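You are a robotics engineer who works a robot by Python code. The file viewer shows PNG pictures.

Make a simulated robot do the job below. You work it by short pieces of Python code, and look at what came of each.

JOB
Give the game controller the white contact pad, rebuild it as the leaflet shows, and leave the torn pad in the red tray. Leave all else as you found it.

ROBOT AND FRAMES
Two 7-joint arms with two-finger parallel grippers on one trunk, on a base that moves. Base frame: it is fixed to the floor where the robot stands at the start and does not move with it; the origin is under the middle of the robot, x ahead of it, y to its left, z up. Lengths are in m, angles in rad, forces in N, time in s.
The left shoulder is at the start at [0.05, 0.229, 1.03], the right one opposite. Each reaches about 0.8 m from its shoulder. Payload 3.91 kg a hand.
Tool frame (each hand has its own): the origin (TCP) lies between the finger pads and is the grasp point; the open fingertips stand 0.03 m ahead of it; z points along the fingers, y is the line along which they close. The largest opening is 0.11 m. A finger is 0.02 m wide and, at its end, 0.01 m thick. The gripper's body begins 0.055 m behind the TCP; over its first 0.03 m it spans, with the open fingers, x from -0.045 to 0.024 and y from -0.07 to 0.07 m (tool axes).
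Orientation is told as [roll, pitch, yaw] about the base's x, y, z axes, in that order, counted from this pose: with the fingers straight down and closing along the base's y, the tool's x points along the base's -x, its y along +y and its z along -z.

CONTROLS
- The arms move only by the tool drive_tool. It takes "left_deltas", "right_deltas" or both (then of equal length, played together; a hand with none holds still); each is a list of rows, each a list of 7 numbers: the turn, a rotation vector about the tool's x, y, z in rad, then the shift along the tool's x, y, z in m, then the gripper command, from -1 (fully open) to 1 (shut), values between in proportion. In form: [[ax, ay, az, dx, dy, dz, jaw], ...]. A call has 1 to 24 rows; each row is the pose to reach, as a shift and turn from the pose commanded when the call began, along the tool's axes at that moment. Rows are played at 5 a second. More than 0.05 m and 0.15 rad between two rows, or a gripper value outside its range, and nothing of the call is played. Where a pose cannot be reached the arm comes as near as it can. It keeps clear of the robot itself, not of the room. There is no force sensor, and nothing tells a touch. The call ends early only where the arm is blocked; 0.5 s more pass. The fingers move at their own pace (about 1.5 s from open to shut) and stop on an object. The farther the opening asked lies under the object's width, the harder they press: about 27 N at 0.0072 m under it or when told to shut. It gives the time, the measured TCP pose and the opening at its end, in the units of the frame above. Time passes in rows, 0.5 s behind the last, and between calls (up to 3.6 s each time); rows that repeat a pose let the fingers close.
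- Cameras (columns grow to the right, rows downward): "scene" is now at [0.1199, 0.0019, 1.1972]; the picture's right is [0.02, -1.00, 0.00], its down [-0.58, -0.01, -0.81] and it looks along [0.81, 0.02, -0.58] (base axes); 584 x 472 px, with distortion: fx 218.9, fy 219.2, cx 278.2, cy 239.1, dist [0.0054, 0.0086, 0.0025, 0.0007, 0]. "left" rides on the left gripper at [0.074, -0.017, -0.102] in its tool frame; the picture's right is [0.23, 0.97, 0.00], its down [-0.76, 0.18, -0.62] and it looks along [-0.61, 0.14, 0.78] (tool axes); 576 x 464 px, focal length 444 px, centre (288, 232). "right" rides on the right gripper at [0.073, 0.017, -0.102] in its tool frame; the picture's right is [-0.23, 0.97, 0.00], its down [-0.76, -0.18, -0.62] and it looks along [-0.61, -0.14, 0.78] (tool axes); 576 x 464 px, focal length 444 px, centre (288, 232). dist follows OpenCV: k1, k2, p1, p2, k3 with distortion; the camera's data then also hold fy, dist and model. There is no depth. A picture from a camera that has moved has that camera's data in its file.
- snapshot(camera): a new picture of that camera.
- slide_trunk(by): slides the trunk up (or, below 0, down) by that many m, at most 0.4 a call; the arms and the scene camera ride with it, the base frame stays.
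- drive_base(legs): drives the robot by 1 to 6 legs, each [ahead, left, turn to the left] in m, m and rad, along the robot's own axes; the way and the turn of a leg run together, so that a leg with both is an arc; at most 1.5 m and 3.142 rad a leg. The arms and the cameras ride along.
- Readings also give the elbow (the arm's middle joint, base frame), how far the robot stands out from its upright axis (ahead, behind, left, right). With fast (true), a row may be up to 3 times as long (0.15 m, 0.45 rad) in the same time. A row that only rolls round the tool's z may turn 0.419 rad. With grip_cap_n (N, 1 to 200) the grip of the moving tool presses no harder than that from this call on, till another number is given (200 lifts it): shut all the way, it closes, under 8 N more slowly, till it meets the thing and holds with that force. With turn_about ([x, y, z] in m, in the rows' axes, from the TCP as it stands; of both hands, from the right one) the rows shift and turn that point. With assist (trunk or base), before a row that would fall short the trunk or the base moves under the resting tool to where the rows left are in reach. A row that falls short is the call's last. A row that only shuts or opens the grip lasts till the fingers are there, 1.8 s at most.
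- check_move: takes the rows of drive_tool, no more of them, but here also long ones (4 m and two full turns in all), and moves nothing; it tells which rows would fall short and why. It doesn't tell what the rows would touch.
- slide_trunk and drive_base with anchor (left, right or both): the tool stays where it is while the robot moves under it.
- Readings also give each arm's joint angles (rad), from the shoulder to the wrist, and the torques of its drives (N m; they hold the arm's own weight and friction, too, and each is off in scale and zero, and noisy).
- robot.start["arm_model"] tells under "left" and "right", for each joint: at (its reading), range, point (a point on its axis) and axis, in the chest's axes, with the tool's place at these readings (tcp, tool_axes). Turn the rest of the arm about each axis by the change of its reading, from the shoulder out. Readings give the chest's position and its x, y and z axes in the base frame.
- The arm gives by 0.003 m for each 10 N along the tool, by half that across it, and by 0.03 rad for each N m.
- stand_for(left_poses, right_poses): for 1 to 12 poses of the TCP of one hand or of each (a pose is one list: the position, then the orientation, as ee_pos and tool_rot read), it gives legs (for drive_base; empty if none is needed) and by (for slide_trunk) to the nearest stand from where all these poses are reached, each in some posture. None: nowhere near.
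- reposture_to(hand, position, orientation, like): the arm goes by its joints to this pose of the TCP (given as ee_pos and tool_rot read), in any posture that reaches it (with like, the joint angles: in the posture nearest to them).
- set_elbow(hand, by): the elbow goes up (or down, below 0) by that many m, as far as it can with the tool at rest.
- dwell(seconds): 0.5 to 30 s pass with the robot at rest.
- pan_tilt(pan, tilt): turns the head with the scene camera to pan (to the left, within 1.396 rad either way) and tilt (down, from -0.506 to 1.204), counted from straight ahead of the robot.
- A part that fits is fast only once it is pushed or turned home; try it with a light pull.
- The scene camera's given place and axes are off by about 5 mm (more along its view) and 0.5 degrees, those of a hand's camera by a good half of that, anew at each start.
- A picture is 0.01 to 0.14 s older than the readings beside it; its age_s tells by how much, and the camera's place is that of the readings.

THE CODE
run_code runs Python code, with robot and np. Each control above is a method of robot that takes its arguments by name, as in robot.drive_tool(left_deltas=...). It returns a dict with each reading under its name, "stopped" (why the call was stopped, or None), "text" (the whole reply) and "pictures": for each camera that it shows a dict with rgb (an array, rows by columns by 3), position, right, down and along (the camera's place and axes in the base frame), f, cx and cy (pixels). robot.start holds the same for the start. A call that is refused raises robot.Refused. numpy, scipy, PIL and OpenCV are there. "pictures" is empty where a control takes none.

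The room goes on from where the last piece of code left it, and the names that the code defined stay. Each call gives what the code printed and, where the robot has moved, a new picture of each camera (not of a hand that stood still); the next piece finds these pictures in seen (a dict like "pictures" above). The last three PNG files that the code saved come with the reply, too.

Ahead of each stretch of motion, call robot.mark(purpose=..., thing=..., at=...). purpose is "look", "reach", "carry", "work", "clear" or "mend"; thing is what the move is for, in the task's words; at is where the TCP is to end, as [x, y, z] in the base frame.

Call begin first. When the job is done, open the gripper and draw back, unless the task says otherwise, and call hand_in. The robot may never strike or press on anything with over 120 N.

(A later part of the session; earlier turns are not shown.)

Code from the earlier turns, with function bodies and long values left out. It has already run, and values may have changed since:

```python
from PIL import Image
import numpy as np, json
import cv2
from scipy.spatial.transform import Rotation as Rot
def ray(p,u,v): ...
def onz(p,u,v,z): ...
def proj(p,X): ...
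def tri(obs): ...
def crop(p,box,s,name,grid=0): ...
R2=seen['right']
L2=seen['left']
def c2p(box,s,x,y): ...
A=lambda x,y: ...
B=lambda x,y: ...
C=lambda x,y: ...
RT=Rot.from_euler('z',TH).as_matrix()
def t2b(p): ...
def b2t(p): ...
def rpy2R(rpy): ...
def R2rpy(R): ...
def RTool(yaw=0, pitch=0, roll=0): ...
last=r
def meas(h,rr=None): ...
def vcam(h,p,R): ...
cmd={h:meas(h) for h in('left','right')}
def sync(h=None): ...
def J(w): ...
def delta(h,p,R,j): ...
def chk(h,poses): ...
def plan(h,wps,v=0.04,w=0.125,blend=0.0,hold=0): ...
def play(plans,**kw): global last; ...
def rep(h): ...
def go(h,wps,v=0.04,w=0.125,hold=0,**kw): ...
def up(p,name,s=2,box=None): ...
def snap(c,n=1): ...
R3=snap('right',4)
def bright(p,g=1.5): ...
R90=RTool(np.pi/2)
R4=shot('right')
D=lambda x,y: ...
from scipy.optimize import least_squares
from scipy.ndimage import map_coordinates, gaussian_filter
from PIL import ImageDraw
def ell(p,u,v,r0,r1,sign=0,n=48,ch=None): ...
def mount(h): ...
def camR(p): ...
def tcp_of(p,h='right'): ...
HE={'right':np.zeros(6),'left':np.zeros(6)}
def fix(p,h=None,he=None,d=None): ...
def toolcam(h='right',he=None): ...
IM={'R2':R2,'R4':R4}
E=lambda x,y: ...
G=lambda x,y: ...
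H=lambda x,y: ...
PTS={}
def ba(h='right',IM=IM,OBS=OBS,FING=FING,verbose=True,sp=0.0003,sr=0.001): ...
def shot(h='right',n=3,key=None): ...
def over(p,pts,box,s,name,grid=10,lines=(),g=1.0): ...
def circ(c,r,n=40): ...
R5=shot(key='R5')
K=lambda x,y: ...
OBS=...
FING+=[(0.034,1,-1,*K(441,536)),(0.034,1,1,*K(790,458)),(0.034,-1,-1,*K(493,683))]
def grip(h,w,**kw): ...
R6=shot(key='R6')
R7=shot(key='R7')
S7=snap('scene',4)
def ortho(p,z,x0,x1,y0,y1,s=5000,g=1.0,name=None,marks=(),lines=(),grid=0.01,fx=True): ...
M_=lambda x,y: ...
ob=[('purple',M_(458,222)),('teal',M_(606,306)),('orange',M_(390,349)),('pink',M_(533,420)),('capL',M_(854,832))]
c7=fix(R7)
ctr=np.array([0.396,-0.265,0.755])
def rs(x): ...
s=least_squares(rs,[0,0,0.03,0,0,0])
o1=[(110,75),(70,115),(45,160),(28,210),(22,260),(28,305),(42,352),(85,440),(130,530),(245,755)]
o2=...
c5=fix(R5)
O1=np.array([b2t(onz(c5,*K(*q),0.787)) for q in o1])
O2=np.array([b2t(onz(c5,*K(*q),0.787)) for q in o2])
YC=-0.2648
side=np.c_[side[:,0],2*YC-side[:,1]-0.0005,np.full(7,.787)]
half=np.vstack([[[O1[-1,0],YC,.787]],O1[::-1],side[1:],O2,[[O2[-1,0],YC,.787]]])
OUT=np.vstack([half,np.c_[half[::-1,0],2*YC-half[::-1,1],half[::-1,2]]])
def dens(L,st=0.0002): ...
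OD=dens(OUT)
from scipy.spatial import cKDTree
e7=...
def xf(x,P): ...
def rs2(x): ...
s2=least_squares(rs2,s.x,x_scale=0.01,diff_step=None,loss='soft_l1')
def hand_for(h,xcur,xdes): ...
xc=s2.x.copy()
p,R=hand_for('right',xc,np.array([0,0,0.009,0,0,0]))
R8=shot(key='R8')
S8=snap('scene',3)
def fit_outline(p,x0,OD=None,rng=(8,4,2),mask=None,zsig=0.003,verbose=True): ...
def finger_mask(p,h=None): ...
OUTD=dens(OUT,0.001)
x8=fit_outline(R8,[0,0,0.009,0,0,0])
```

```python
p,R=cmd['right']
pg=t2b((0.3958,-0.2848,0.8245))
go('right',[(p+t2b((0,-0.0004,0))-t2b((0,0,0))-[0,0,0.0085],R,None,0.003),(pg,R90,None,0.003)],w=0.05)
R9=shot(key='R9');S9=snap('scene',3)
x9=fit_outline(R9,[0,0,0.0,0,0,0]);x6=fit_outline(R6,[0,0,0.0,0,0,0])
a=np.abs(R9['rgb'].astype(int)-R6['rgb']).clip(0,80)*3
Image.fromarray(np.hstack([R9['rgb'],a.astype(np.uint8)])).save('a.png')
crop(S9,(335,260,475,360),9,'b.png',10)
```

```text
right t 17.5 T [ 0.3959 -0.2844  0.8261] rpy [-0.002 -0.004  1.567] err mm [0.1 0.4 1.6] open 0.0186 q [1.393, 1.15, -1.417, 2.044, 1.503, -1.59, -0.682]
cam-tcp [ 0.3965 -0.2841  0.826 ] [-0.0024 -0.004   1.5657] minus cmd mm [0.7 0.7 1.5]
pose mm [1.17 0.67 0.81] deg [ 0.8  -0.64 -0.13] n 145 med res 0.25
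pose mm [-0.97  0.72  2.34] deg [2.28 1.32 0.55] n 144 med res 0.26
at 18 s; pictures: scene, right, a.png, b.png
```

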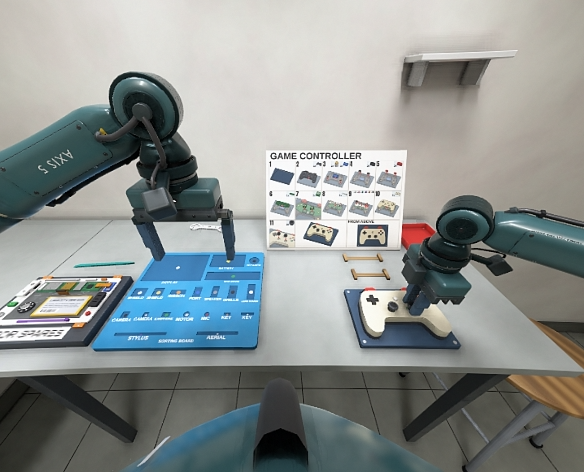

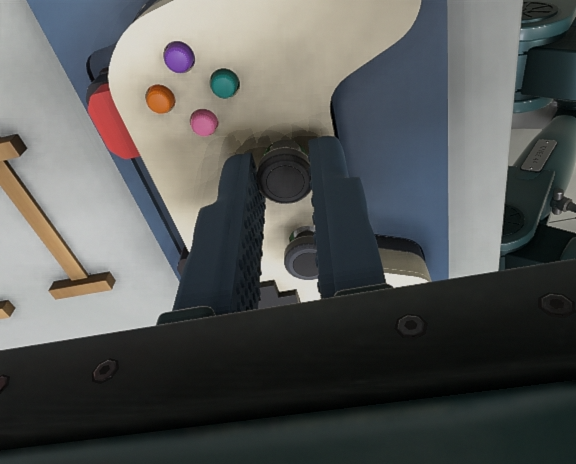

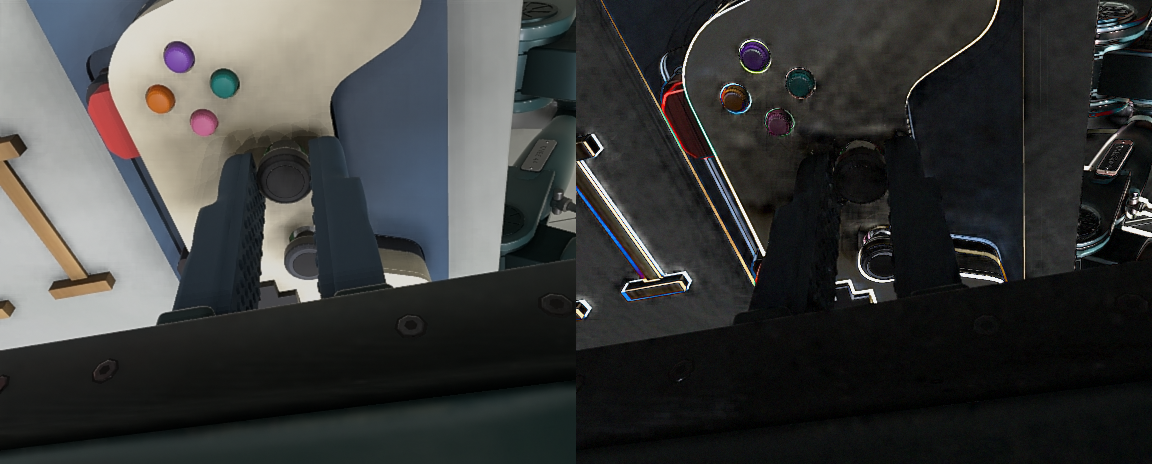

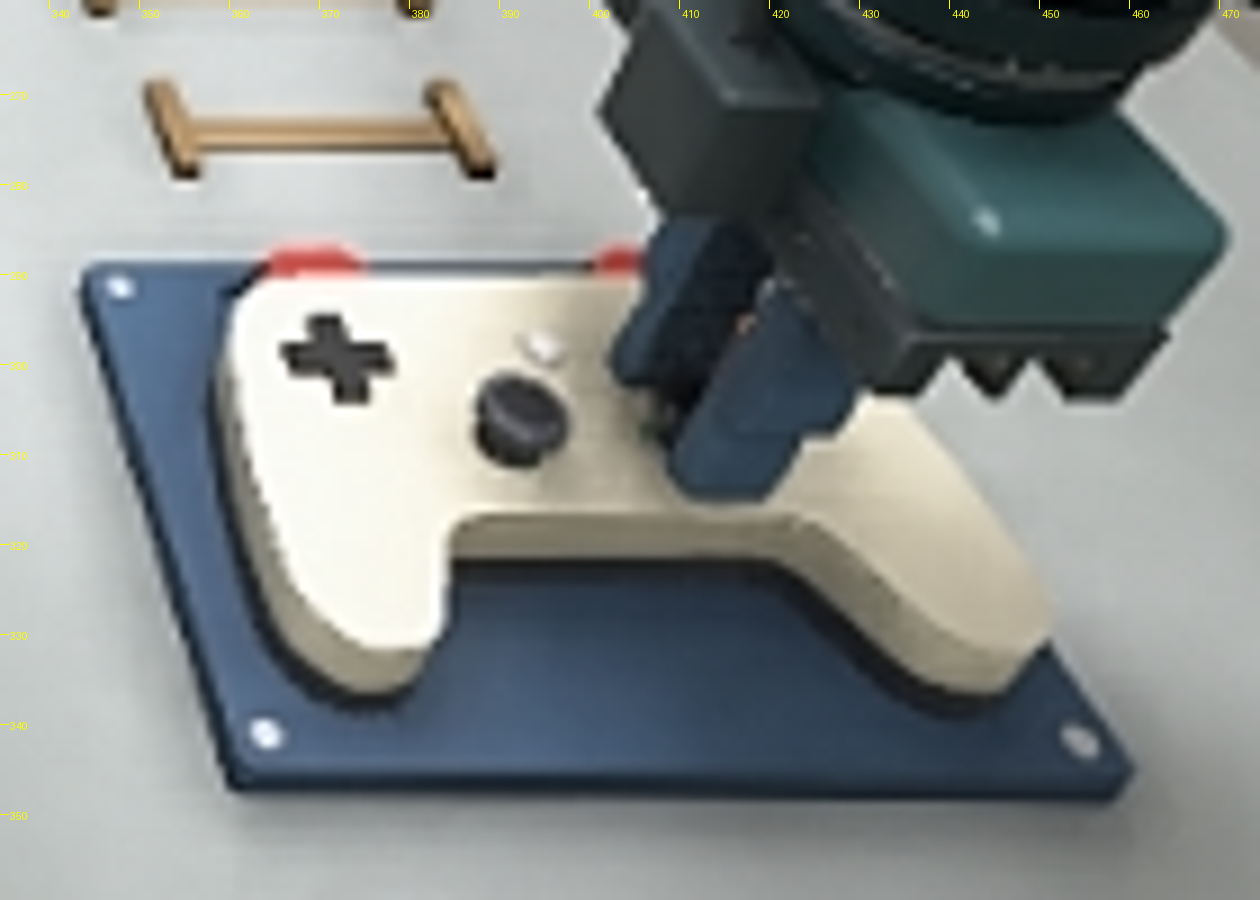

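```python
ZS=0.787
def press_pose(x,y,z,al,side=1,az=0.0):
    """closed tips' lowest edge at (x,y,z); hand leans to +Y by al; side=1 camera on top"""
    Rt=Rot.from_euler('z',az).as_matrix()@Rot.from_euler('x',-al).as_matrix()@rpy2R([0,0,side*np.pi/2])
    e=np.array([-0.0097*side,0,0.0303])
    return t2b(np.array([x,y,z])-Rt@e),RT@Rt
sync('left')
for side in(1,-1):
  for al in(45,55):
    p,R=press_pose(0.395,-0.219,ZS,np.radians(al),side)
    print(side,al,b2t(p),chk('left',[(p+t2b((0,0.03,0.05))-t2b((0,0,0)),R),(p,R)]))
print(last['text'])
up(bright(R3,1.3),'a.png',8,(270,240,450,305))
up(bright(R3,1.3),'b.png',8,(120,240,280,325))
up(bright(R3,1.3),'c.png',7,(280,20,460,140))
```

```text
1 45 [ 0.395  -0.2044  0.8153] every row is in reach
1 55 [ 0.395  -0.1997  0.8123] every row is in reach
-1 45 [ 0.395  -0.2044  0.8153] left hand would fall short: row 1, 2 (row 1: joint 7 at its end (1 is at the shoulder); short by 0.028 m and 0.14 rad; another posture of the arm reaches the last pose; with assist the robot looks for a place from which the rows are in reach)
-1 55 [ 0.395  -0.1997  0.8123] left hand would fall short: row 1, 2 (row 1: joint 7 at its end (1 is at the shoulder); short by 0.025 m and 0.14 rad; another posture of the arm reaches the last pose; with assist the robot looks for a place from which the rows are in reach)
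time: 17.5
left_ee_pos: [0.8148, -0.0181, 0.9756]
left_tool_rot: [0.0, 0.001, -0.258]
left_opening: 0.1102
left_joint angles: [1.566, 0.644, -1.117, 1.941, -1.401, 1.991, -1.808]
left_joint torques: [11.98, 1.02, 6.41, -0.42, -0.04, 0.0, -0.02]
left_elbow: [0.8015, 0.2549, 1.0405]
right_ee_pos: [0.7102, -0.428, 0.8261]
right_tool_rot: [-0.002, -0.004, 1.309]
right_opening: 0.0186
right_joint angles: [1.393, 1.15, -1.417, 2.044, 1.503, -1.59, -0.682]
right_joint torques: [9.73, 2.17, 4.74, -0.67, 0.04, -0.12, 0.16]
right_elbow: [0.4553, -0.5909, 1.0112]
right joints allow a turn about the tool's z of: [3.665, -2.269]
trunk travel left (down, up): [-0.25, 0.253]
robot x, y, heading: [0.4006, -0.052, -0.264]
stands out: [0.454, 0.295, 0.469, 0.569]
chest position: [0.3979, -0.052, 1.033]
chest axes: [[0.9663, -0.2574, 0.0], [0.2574, 0.9663, 0.0], [0.0, 0.0, 1.0]]
head pan, tilt: [-0.002, 0.648]
at 18 s; pictures: scene, a.png, b.png, c.png
```

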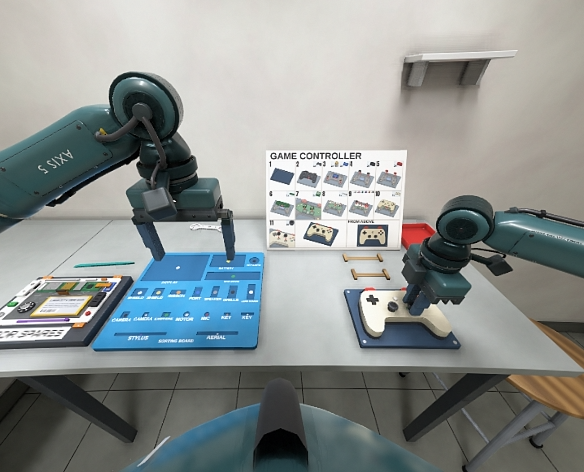

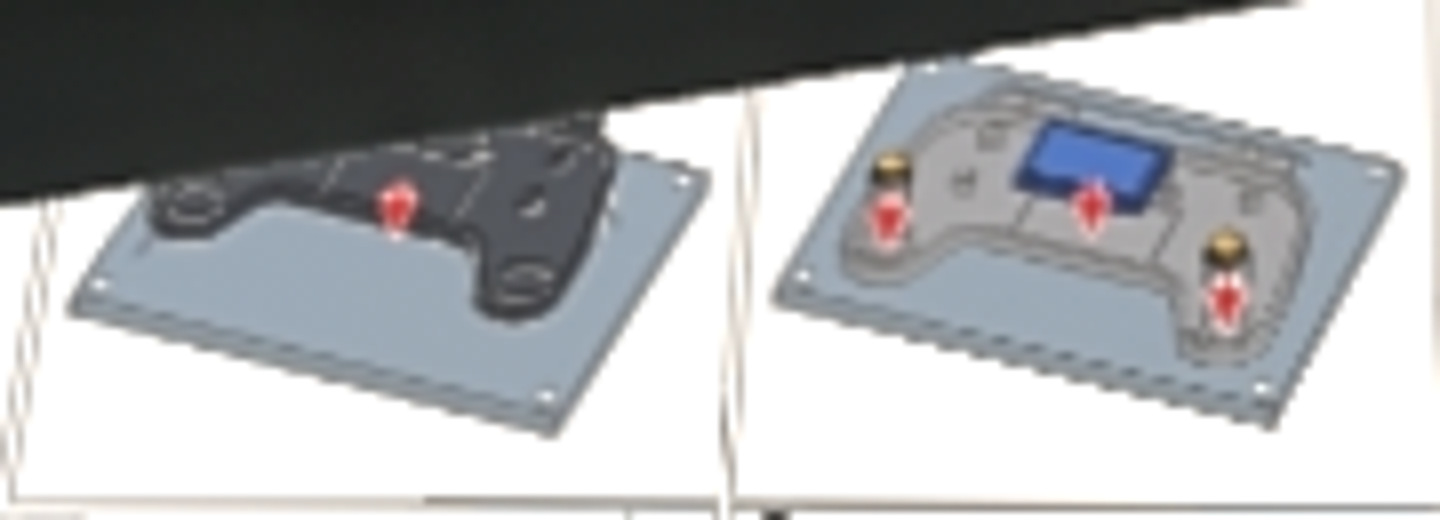

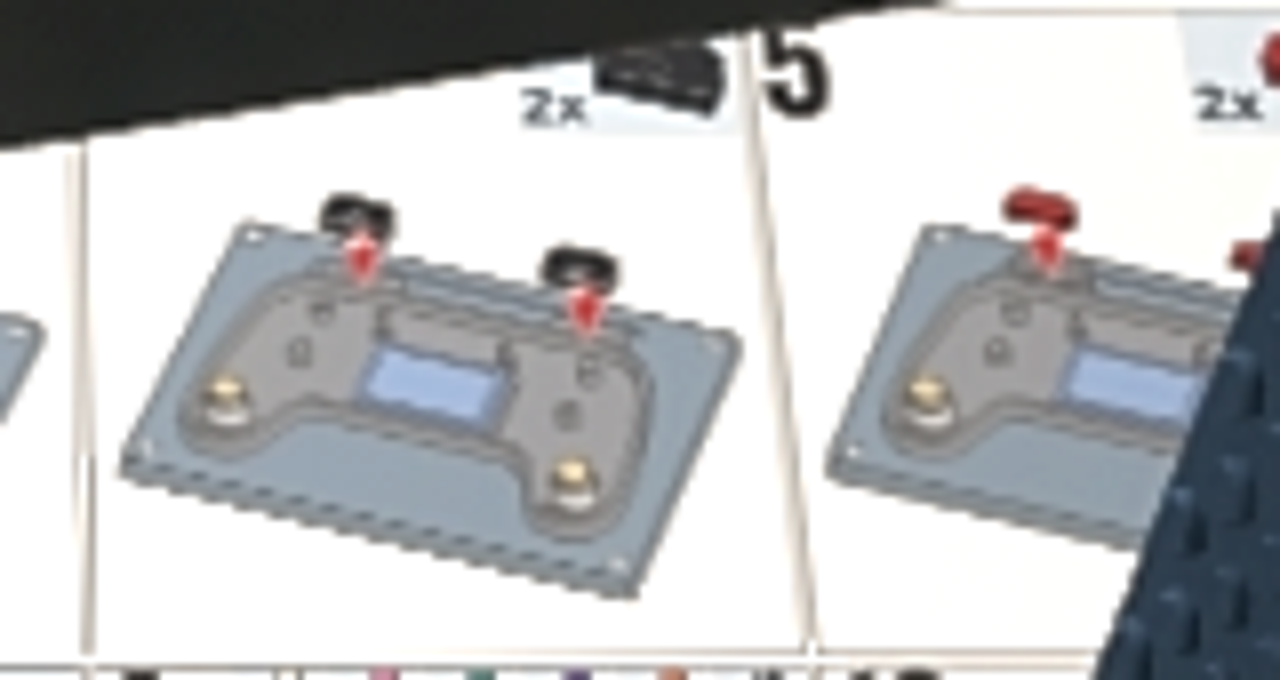

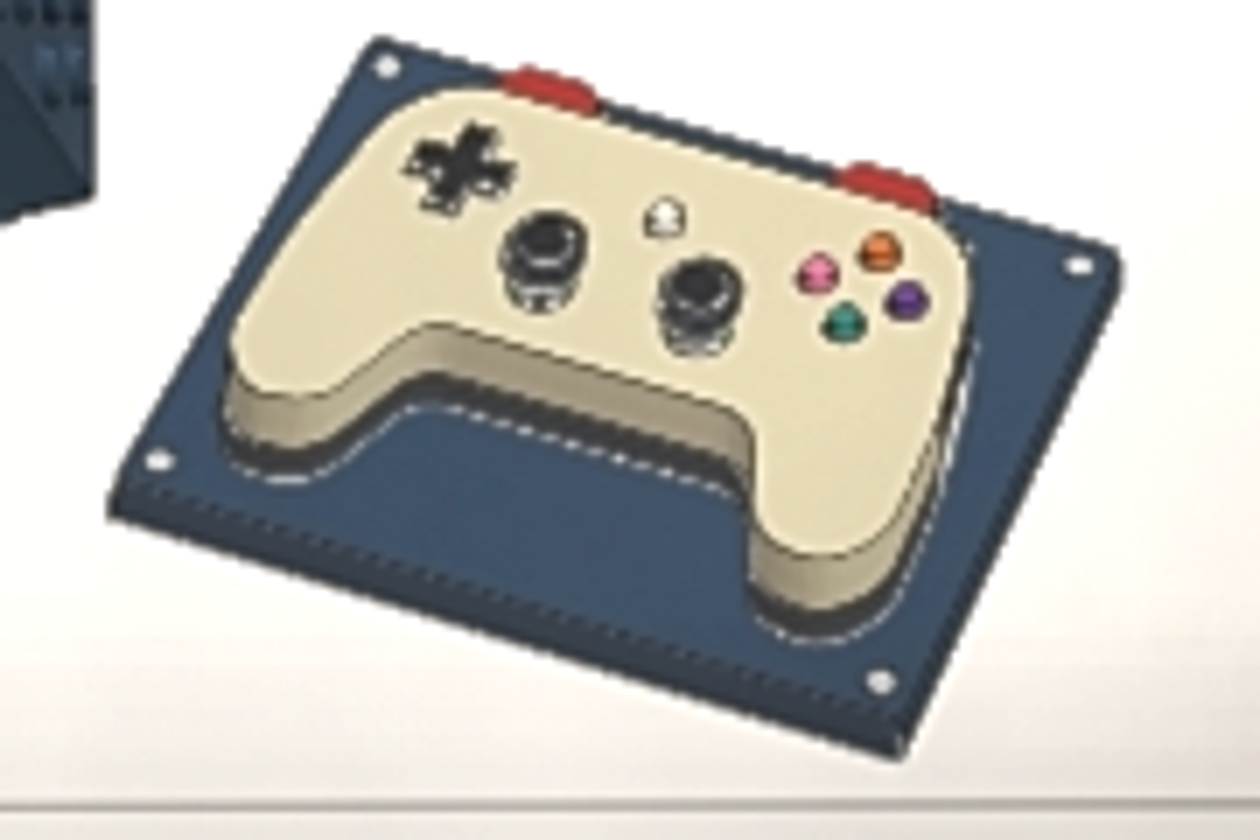

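```python
def dT(v): return RT@np.asarray(v,float)
AL=np.radians(50)
pL,RL=press_pose(0.394,-0.219,ZS,AL,1)
robot.mark(purpose="reach",thing="top shell, to hold the controller down",at=pL.tolist())
go('left',[(pL+dT((0,0.07,0.07)),RL,1.0),(pL+dT((0,0.018,0.022)),RL,1.0,0.025)])
L3=shot('left',key=None);R10=shot();S10=snap('scene',3)
crop(L3,(0,0,576,350),2.5,'a.png',20)
crop(S10,(290,200,480,360),7,'b.png',10)
```

```text
left t 21.6 T [ 0.3918 -0.1843  0.8364] rpy [-0.005  0.868  1.563] err mm [-2.2 -0.3  0.5] open 0.0 q [1.262, 0.161, -1.457, 1.665, -1.768, 0.794, -0.138]
cam-tcp [ 0.3907 -0.1825  0.8366] [-0.0047  0.8706  1.5653] minus cmd mm [-3.3  1.5  0.7]
cam-tcp [ 0.3965 -0.2841  0.8256] [-0.0012 -0.0047  1.5669] minus cmd mm [0.7 0.7 1.1]
at 22 s; pictures: scene, left, a.png, b.png
```

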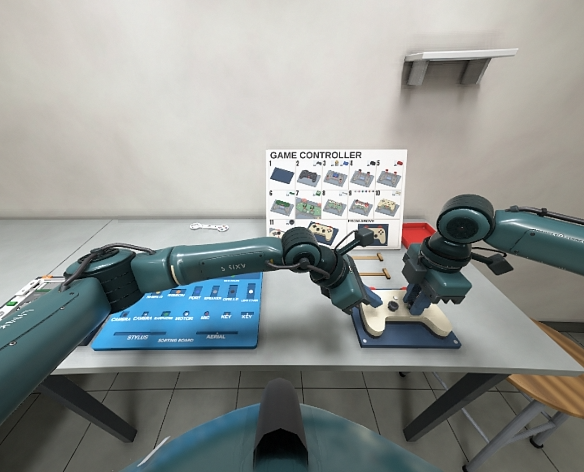

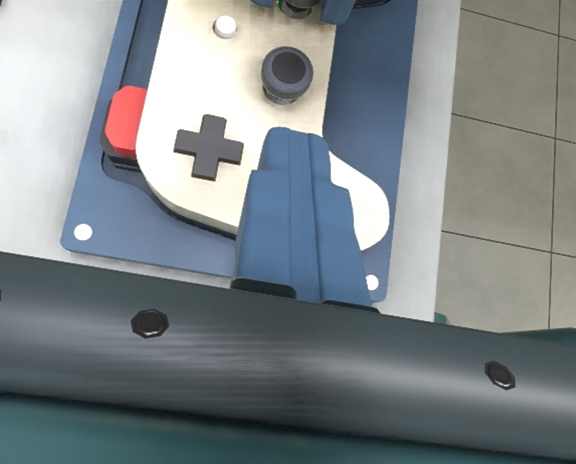

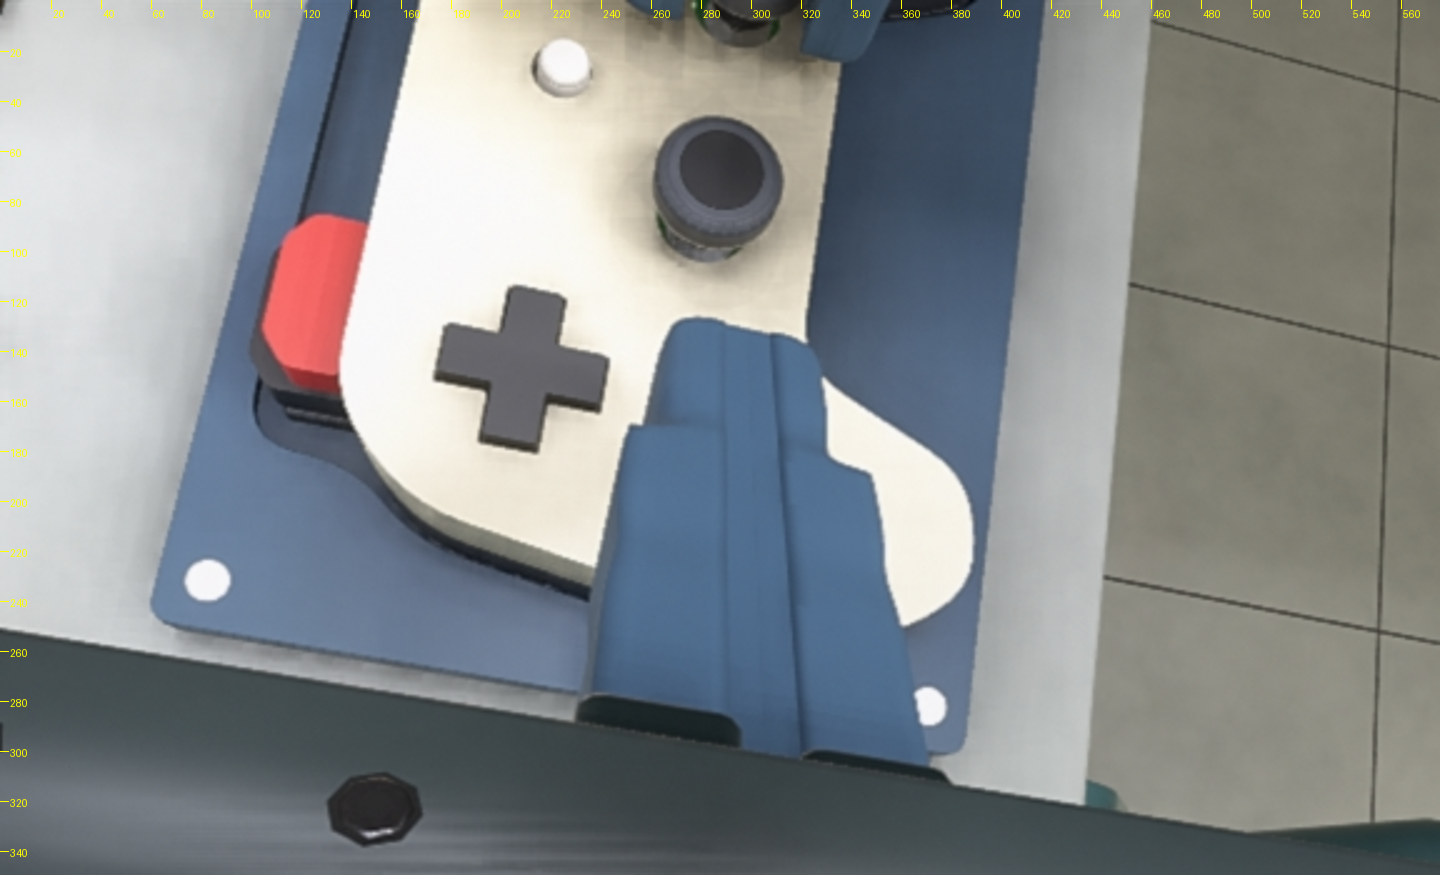

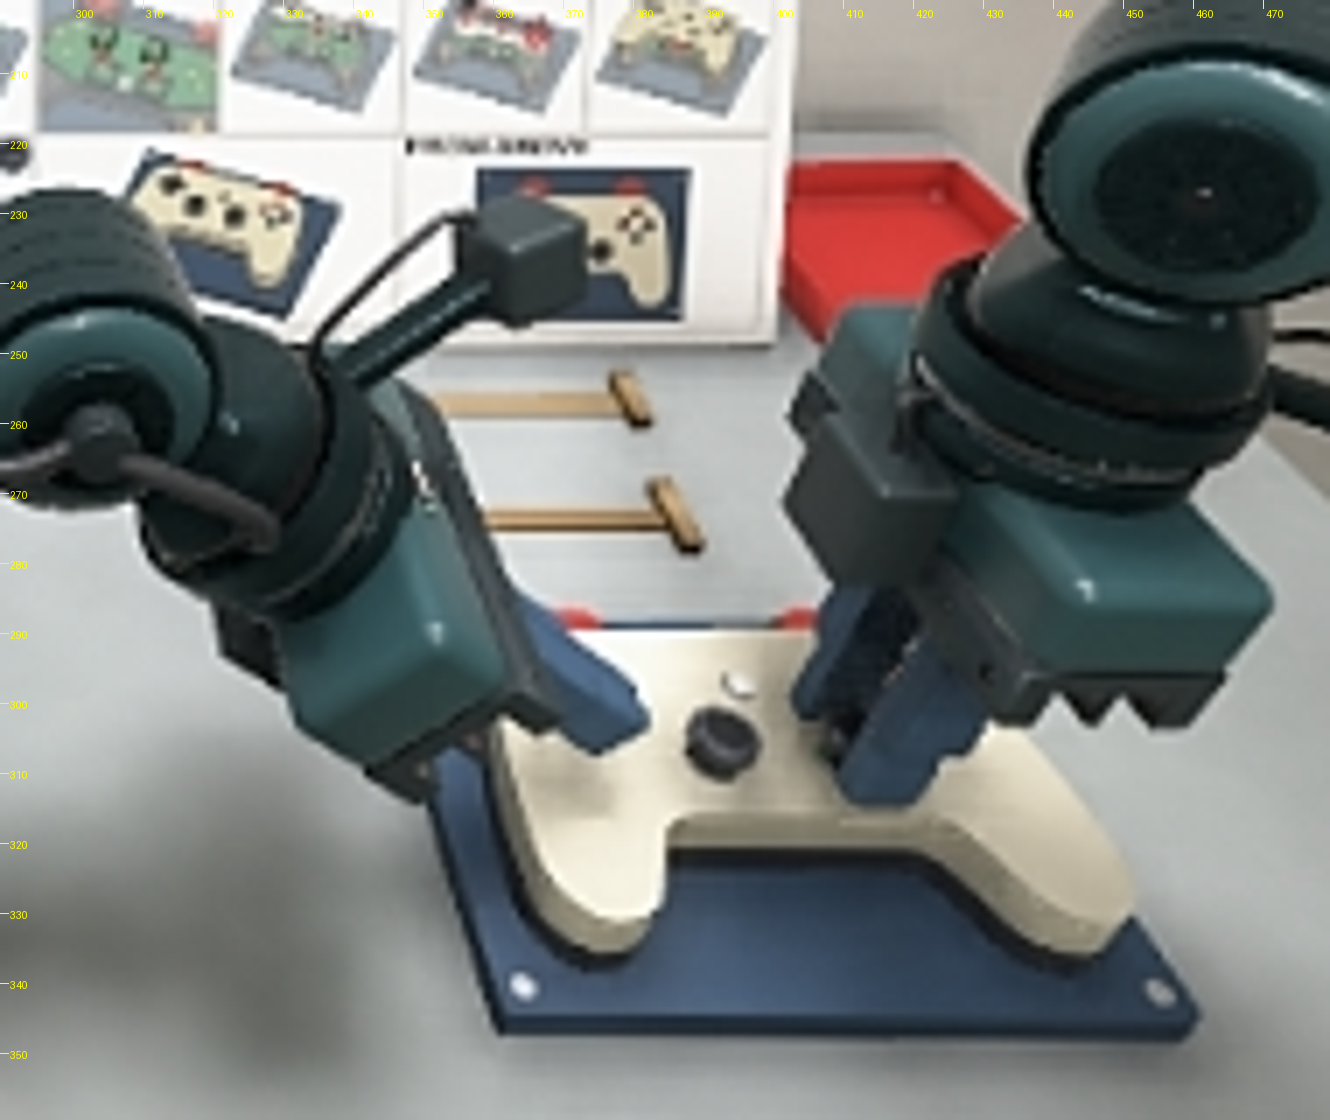

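```python
def resync(h,pic):
    P,R=tcp_of(pic,h);p2,R2_=pic['rd']
    cmd[h]=((P+p2)/2,Rot.from_matrix(np.array([R,R2_])).mean().as_matrix())
resync('left',L3)
L2['h']='left';L2['open']=0.11;R2['open']=0.11;R4['open']=0.042
IM['L3']=L3
FG={'right':FING,'left':[]}
def ba(verbose=True,sp=0.0006,sr=0.001,show=None):
    for p in IM.values(): p['cx']=287.5;p['cy']=231.5
    names=sorted({o[1] for o in OBS if sum(q[1]==o[1] for q in OBS)>1})
    ob=[o for o in OBS if o[1] in names];ims=sorted({o[0] for o in ob})
    X0=np.array([tri([(fix(IM[o[0]]),o[2],o[3]) for o in ob if o[1]==n])[0] for n in names])
    x0=np.r_[HE['right'],HE['left'],0.0,0.0,0.0,np.zeros(6*len(ims)),X0.ravel()]
    ii=np.array([ims.index(o[0]) for o in ob]);jj=np.array([names.index(o[1]) for o in ob]);uv=np.array([o[2:4] for o in ob]);sg=np.array([o[4] for o in ob])
    base={k:tcp_of(IM[k],IM[k]['h']) for k in ims}
    off=np.array([((IM[k]['rd'][0]-base[k][0])/2 if 'rd' in IM[k] else np.zeros(3)) for k in ims])
    def res(x,split=False):
        he={'right':x[:6],'left':x[6:12]};hw,g,tz=x[12:15];d=x[15:15+6*len(ims)].reshape(-1,6);X=x[15+6*len(ims):].reshape(-1,3)
        tc={h:toolcam(h,he[h]) for h in he};dR=Rot.from_rotvec(d[:,3:]).as_matrix()
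        Cp=[];CR=[]
        for i,k in enumerate(ims):
            t=tc[IM[k]['h']];R=dR[i]@base[k][1];Cp.append(base[k][0]+d[i,:3]+R@t['position']);CR.append(R@np.stack([t['right'],t['down'],t['along']],1))
        Cp=np.array(Cp);CR=np.array(CR);c=np.einsum('ni,nij->nj',X[jj]-Cp[ii],CR[ii])
        r1=(np.array([287.5,231.5])+444.2*c[:,:2]/c[:,2:]-uv)/sg[:,None]
        r2=np.vstack([(proj(tc[h],[[sx*(0.01+hw),sy*(w/2+g),0.03+tz] for w,sx,sy,u,v in FG[h]])-[f[3:5] for f in FG[h]])/np.array([[0.6 if (f[1]>0 and f[2]!=0) else 1.5] for f in FG[h]]) for h in he])
        if split: return r1,r2
        return np.r_[r1.ravel(),r2.ravel(),x[:3]/0.004,x[3:6]/0.005,x[6:9]/0.004,x[9:12]/0.005,hw/0.001,g/0.001,tz/0.001,((d[:,:3]-off)/sp).ravel(),(d[:,3:]/sr).ravel()]
    s=least_squares(res,x0,x_scale=0.001,loss='soft_l1',f_scale=2)
    x=s.x;HE['right']=x[:6];HE['left']=x[6:12];sd=np.sqrt(np.diag(np.linalg.inv(s.jac.T@s.jac)))
    X=x[15+6*len(ims):].reshape(-1,3);sX=sd[15+6*len(ims):].reshape(-1,3)
    for n,q in zip(names,X): PTS[n]=b2t(q)
    for k,d in zip(ims,x[15:15+6*len(ims)].reshape(-1,6)): IM[k]['d']=d
    if verbose:
        print('heR',(x[:6]*1000).round(1),(sd[:6]*1000).round(1),'heL',(x[6:12]*1000).round(1),(sd[6:12]*1000).round(1),'finger',(x[12:15]*1000).round(2),'cost',round(s.cost,1))
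        for n,q,e in zip(names,X,sX):
            if show is None or any(n.startswith(a) for a in show): print(' ',n,b2t(q),(e*1000).round(1))
        r1,r2=res(x,True)
        print('bad',[(o[0],o[1],r.round(1).tolist()) for o,r in zip(ob,r1) if np.abs(r).max()>2],'fing max',np.abs(r2).max().round(1))
def fix(p,h=None,he=None,d=None):
    h=h or p.get('h','right');he=HE[h] if he is None else he
    P,R=tcp_of(p,h);t,M=mount(h)
    if d is None: d=p.get('d')
    if d is None and 'rd' in p: d=np.r_[(p['rd'][0]-P)/2,0,0,0]
    if d is not None: P=P+d[:3];R=Rot.from_rotvec(d[3:]).as_matrix()@R
    Mc=R@Rot.from_rotvec(he[3:]).as_matrix()@M
    q=dict(p);q.update(position=P+R@(t+he[:3]),right=Mc[:,0],down=Mc[:,1],along=Mc[:,2]);return q
crop(L2,(80,75,150,160),10,'a.png',5);crop(L2,(420,155,490,230),10,'b.png',5);crop(L3,(160,10,340,190),7,'c.png',10)
print(ell(L3,82.5,231.5,6,12,-1),ell(R2,270.5,159.5,3,8,-1),ell(R2,52,204,2.5,7,-1),ell(L3,288,67.5,13,19,1))
```

```text
((82.58, 231.7), (16.4, 18.1), 0.11) ((270.54, 159.53), (8.4, 9.3), 0.09) ((52.01, 204.42), (6.9, 9.7), 0.14) ((288.16, 67.57), (31.0, 34.7), 0.1)
at 22 s; pictures: a.png, b.png, c.png
```

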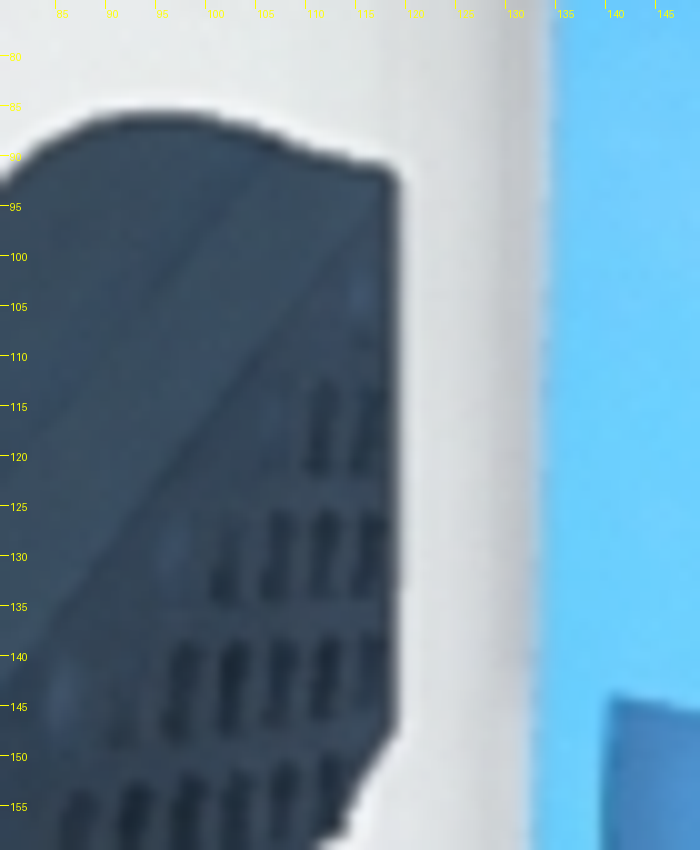

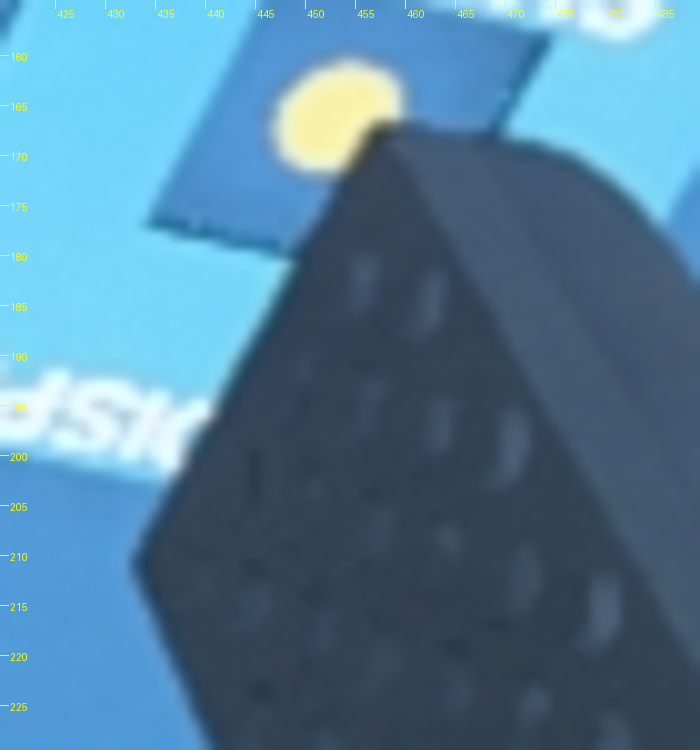

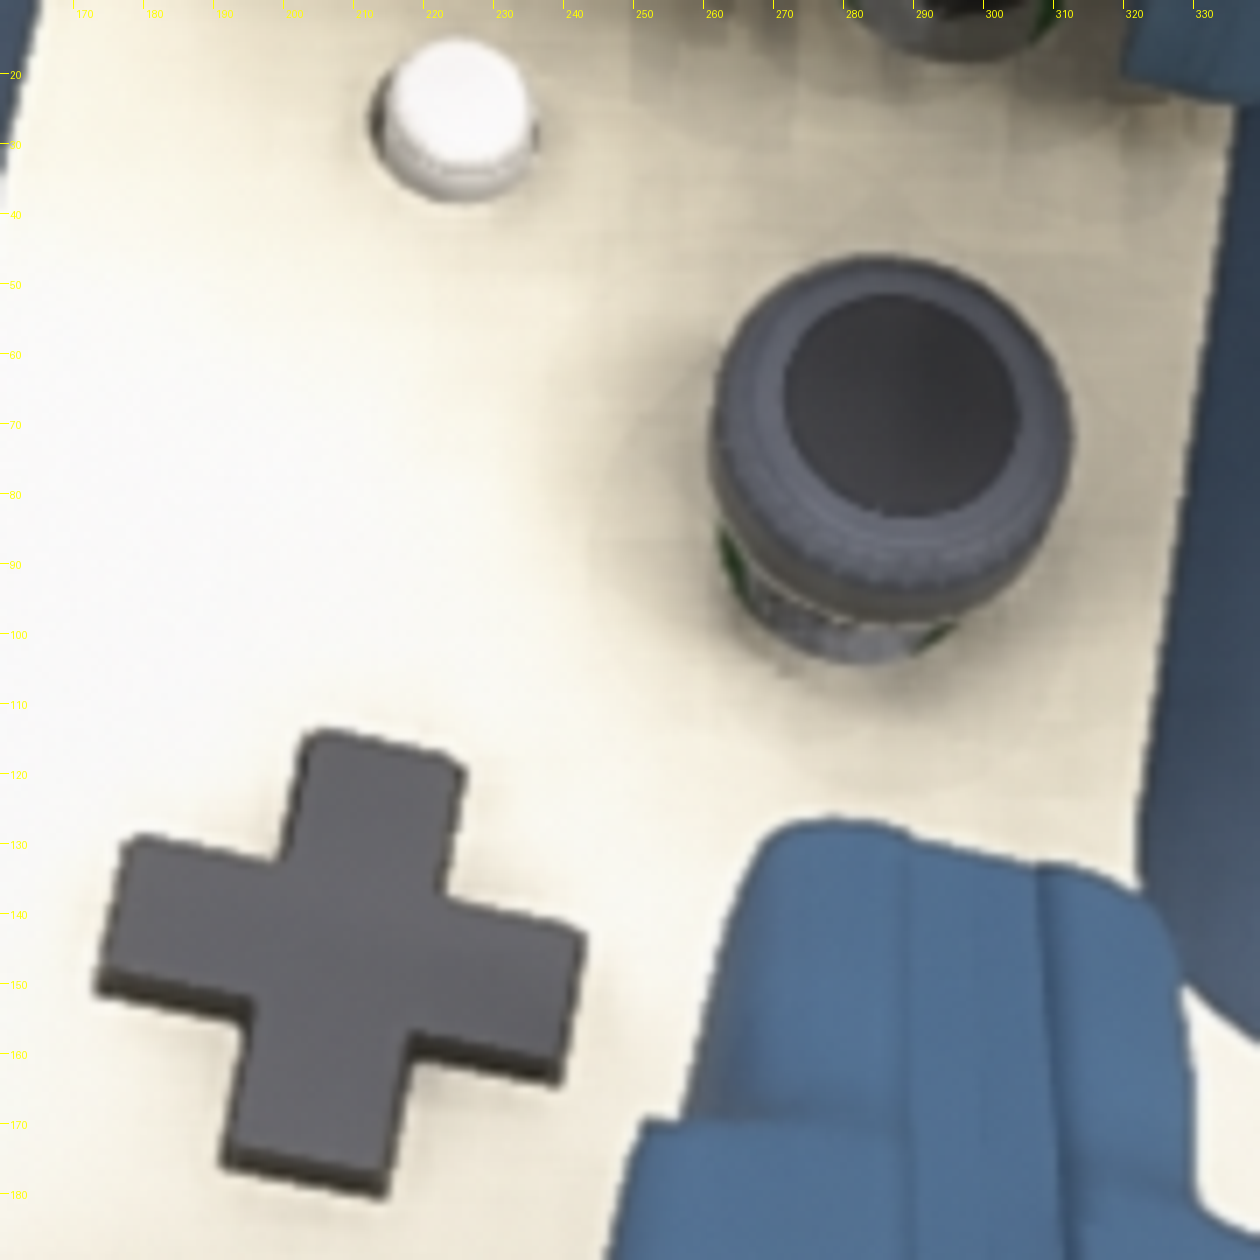

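```python
N_=lambda x,y:c2p((160,10),7,x,y)
FG['left']=[(0.11,1,-1,119.6,91),(0.11,-1,-1,119.4,147.5),(0.11,1,1,456.7,166.4),(0.11,-1,1,432.6,211),(0.0,1,0,298,131)]
OBS+=[('L3','dotBL',82.58,231.7,.3),('R2','dotBL',270.54,159.53,.3),('R2','dotBR',52.01,204.42,.3),('L3','dotFL',*D(927,706),.6),('R7','dotFL',*M_(1211,798),.6),
 ('L3','capL',288.16,67.57,2),('L3','white',*N_(460,103),2),('L3','dpA',*N_(304,728),2),('L3','dpB',*N_(126,833),2),('L3','dpC',*N_(100,968),2),('L3','dpD',*N_(224,1148),2)]
ba()
x=fit_outline(L3,[0,0,0,0,0,0],rng=(5,3,2))
pL,RL=press_pose(0.394,-0.2195,0.786,AL,1)
def give(R,Fw):
    """commanded offset (base) that yields force Fw (table axes) on the thing"""
    f=R.T@dT(Fw);return R@(f*np.array([0.00015,0.00015,0.0003]))
print(give(RL,(0,0,-25))@RT)
over(L3,list(PTS.values()),(0,0,576,350),2.5,'a.png',20,lines=[OUT])
```

```text
heR [ 6.2  2.3 -6.4 -0.1 -0.2  1.1] [0.7 0.5 1.  2.9 3.4 2.2] heL [-2.6 -0.9 -0.8  0.6 -0.7 -5.7] [0.7 0.8 1.  4.2 4.7 2.8] finger [-0.34  1.07 -0.64] cost 10.9
  capL [ 0.3961 -0.2452  0.8052] [0.4 0.5 0.9]
  capR [ 0.396  -0.2853  0.805 ] [0.4 0.5 0.9]
  dotBL [ 0.4648 -0.1753  0.7659] [0.9 0.8 2.6]
  dotFL [ 0.3396 -0.1753  0.7647] [0.6 0.7 1.3]
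  dpA [ 0.4244 -0.2254  0.7925] [0.5 0.5 1. ]
  dpB [ 0.4326 -0.217   0.7929] [0.5 0.6 1.1]
  dpC [ 0.4325 -0.2086  0.7922] [0.5 0.6 1.1]
  dpD [ 0.4242 -0.2002  0.7919] [0.5 0.6 1.1]
  orange [ 0.431  -0.3173  0.7913] [0.6 0.5 1.1]
  pink [ 0.4199 -0.3059  0.7917] [0.5 0.5 1.1]
  purple [ 0.4195 -0.3284  0.7916] [0.5 0.6 1.2]
  restA [ 0.5513 -0.2081  0.7584] [1.2 0.8 1.7]
  teal [ 0.4085 -0.317   0.7914] [0.5 0.5 1.1]
  white [ 0.423  -0.2652  0.7921] [0.5 0.5 1. ]
bad [] fing max 1.4
pose mm [ 0.78 -1.24  2.12] deg [-0.98 -1.44  0.59] n 172 med res 0.24
[-0.     -0.0018 -0.0053]
at 22 s; pictures: a.png
```

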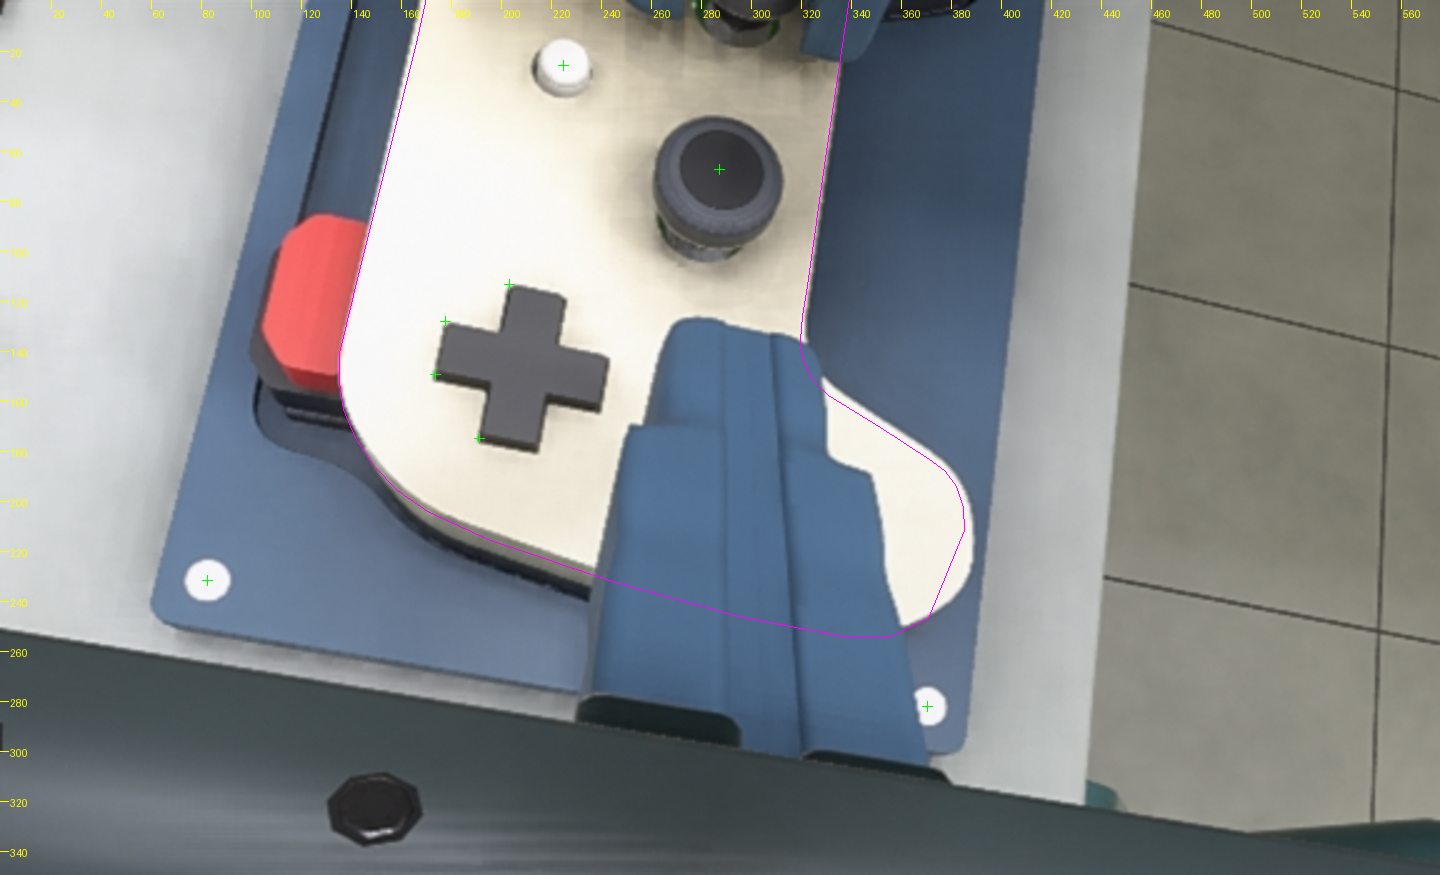

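```python
ZS=0.7885
pL,RL=press_pose(0.394,-0.2195,ZS,AL,1)
tq0=np.array(last['left_joint torques'])
robot.mark(purpose="work",thing="hold the controller down",at=pL.tolist())
go('left',[(pL+dT((0,0.001,0.003)),RL,1.0,0.012),(pL+give(RL,(0,0,-25)),RL,1.0,0.003)])
print(np.array(last['left_joint torques'])-tq0, b2t(pL))
L4=shot('left');R11=shot()
crop(L4,(0,0,576,350),2.5,'a.png',20)
def jac(h,rr=None):
    rr=rr or last;m=robot.start['arm_model'][h];q=np.array(rr[h+'_joint angles'])-m['at']
    Rc=np.eye(3);tc=np.zeros(3);ax=[];pt=[]
    for a,p,d in zip(np.array(m['axis']),np.array(m['point']),q):
        a=Rc@a;p=Rc@p+tc;ax.append(a);pt.append(p);Rj=Rot.from_rotvec(a*d).as_matrix();Rc=Rj@Rc;tc=Rj@(tc-p)+p
    tcp=Rc@np.array(m['tcp'])+tc;Rt=Rc@np.array(m['tool_axes']).T;tip=tcp+Rt[:,2]*0.03
    return np.array([np.cross(a,tip-p) for a,p in zip(ax,pt)]),tcp,Rt
def force(h,tq0,tq=None):
    Jm=jac(h)[0];d=np.array(last[h+'_joint torques'] if tq is None else tq)-tq0;w=np.array([1,1,1,1,3,3,3.])
    return np.linalg.lstsq(Jm*w[:,None],d*w,rcond=None)[0].round(1)
print('force on thing',force('left',tq0))
```

```text
left t 23.4 T [ 0.3966 -0.2053  0.8159] rpy [-0.001  0.891  1.574] err mm [ 2.6 -0.9  5.8] open 0.0 q [1.232, 0.098, -1.492, 1.574, -1.778, 0.73, -0.164]
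[-3.43  2.26 -5.16 -1.25 -0.2   1.89  0.02] [ 0.394  -0.2025  0.8154]
cam-tcp [ 0.3945 -0.2046  0.815 ] [-0.0018  0.8907  1.5719] minus cmd mm [ 0.5 -0.3  4.9]
cam-tcp [ 0.396  -0.284   0.8257] [-0.0018 -0.0044  1.5667] minus cmd mm [0.2 0.8 1.2]
force on thing [-0.4  2.  -9.9]
at 24 s; pictures: scene, left, a.png
```

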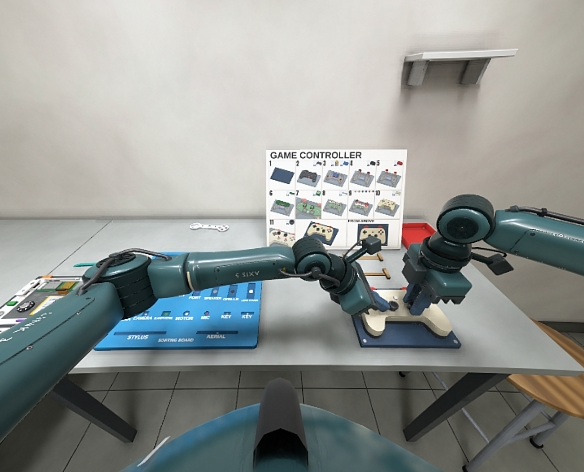

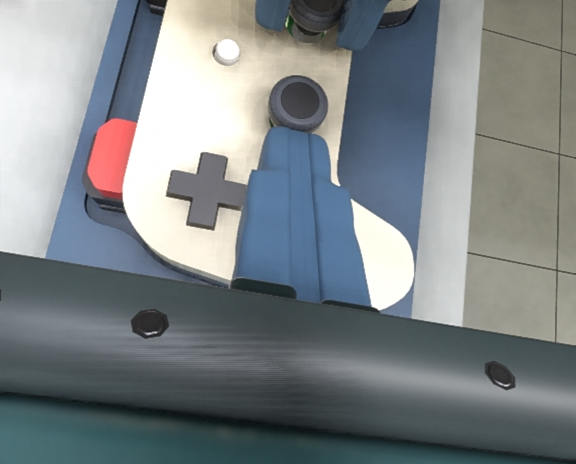

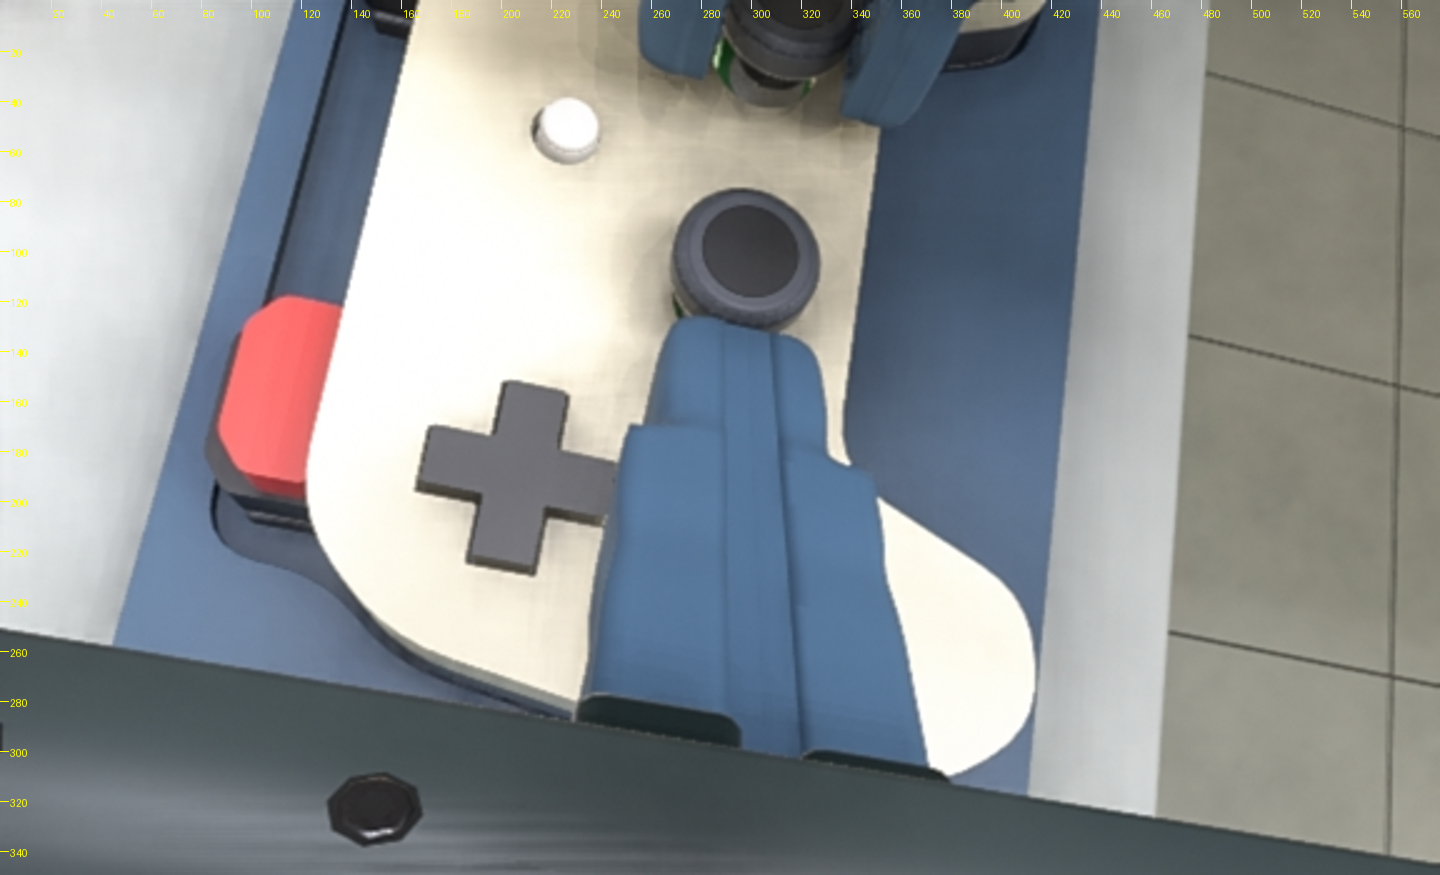

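```python
pLh=pL+give(RL,(0,0,-25))+dT((0,0.002,-0.005))
go('left',[(pLh,RL,1.0,0.003)])
print('left force',force('left',tq0))
tqr=np.array(last['right_joint torques'])
robot.mark(purpose="work",thing="pull off the right stick cap",at=t2b((0.3958,-0.2848,0.86)).tolist())
go('right',[(t2b((0.3958,-0.2848,0.8335)),R90,None,0.003)])
print('right force',force('right',tqr),'left',force('left',tq0))
L5=shot('left');R12=shot();S=snap('scene',3)
crop(L5,(100,0,450,250),3.5,'a.png',20);crop(R12,(100,0,450,300),3.2,'b.png',20);crop(S,(335,260,475,360),9,'c.png',10)
```

```text
left t 24.3 T [ 0.396  -0.2037  0.8164] rpy [-0.007  0.9    1.568] err mm [ 2.  -1.3 11.3] open 0.0 q [1.229, 0.103, -1.492, 1.578, -1.782, 0.719, -0.169]
left force [  0.1  -0.8 -18.5]
right t 25.9 T [ 0.3962 -0.2834  0.8356] rpy [-0.002 -0.004  1.567] err mm [0.4 1.4 2.1] open 0.0186 q [1.438, 1.15, -1.44, 2.042, 1.531, -1.6, -0.682]
right force [-0.   0.3  0.3] left [ -0.5   0.2 -17.8]
cam-tcp [ 0.3949 -0.2049  0.8148] [-0.0046  0.9041  1.5705] minus cmd mm [ 0.9 -2.5  9.7]
cam-tcp [ 0.3968 -0.284   0.8346] [-0.0013 -0.0029  1.5683] minus cmd mm [1.  0.8 1.1]
at 26 s; pictures: scene, right, a.png, b.png, c.png
```

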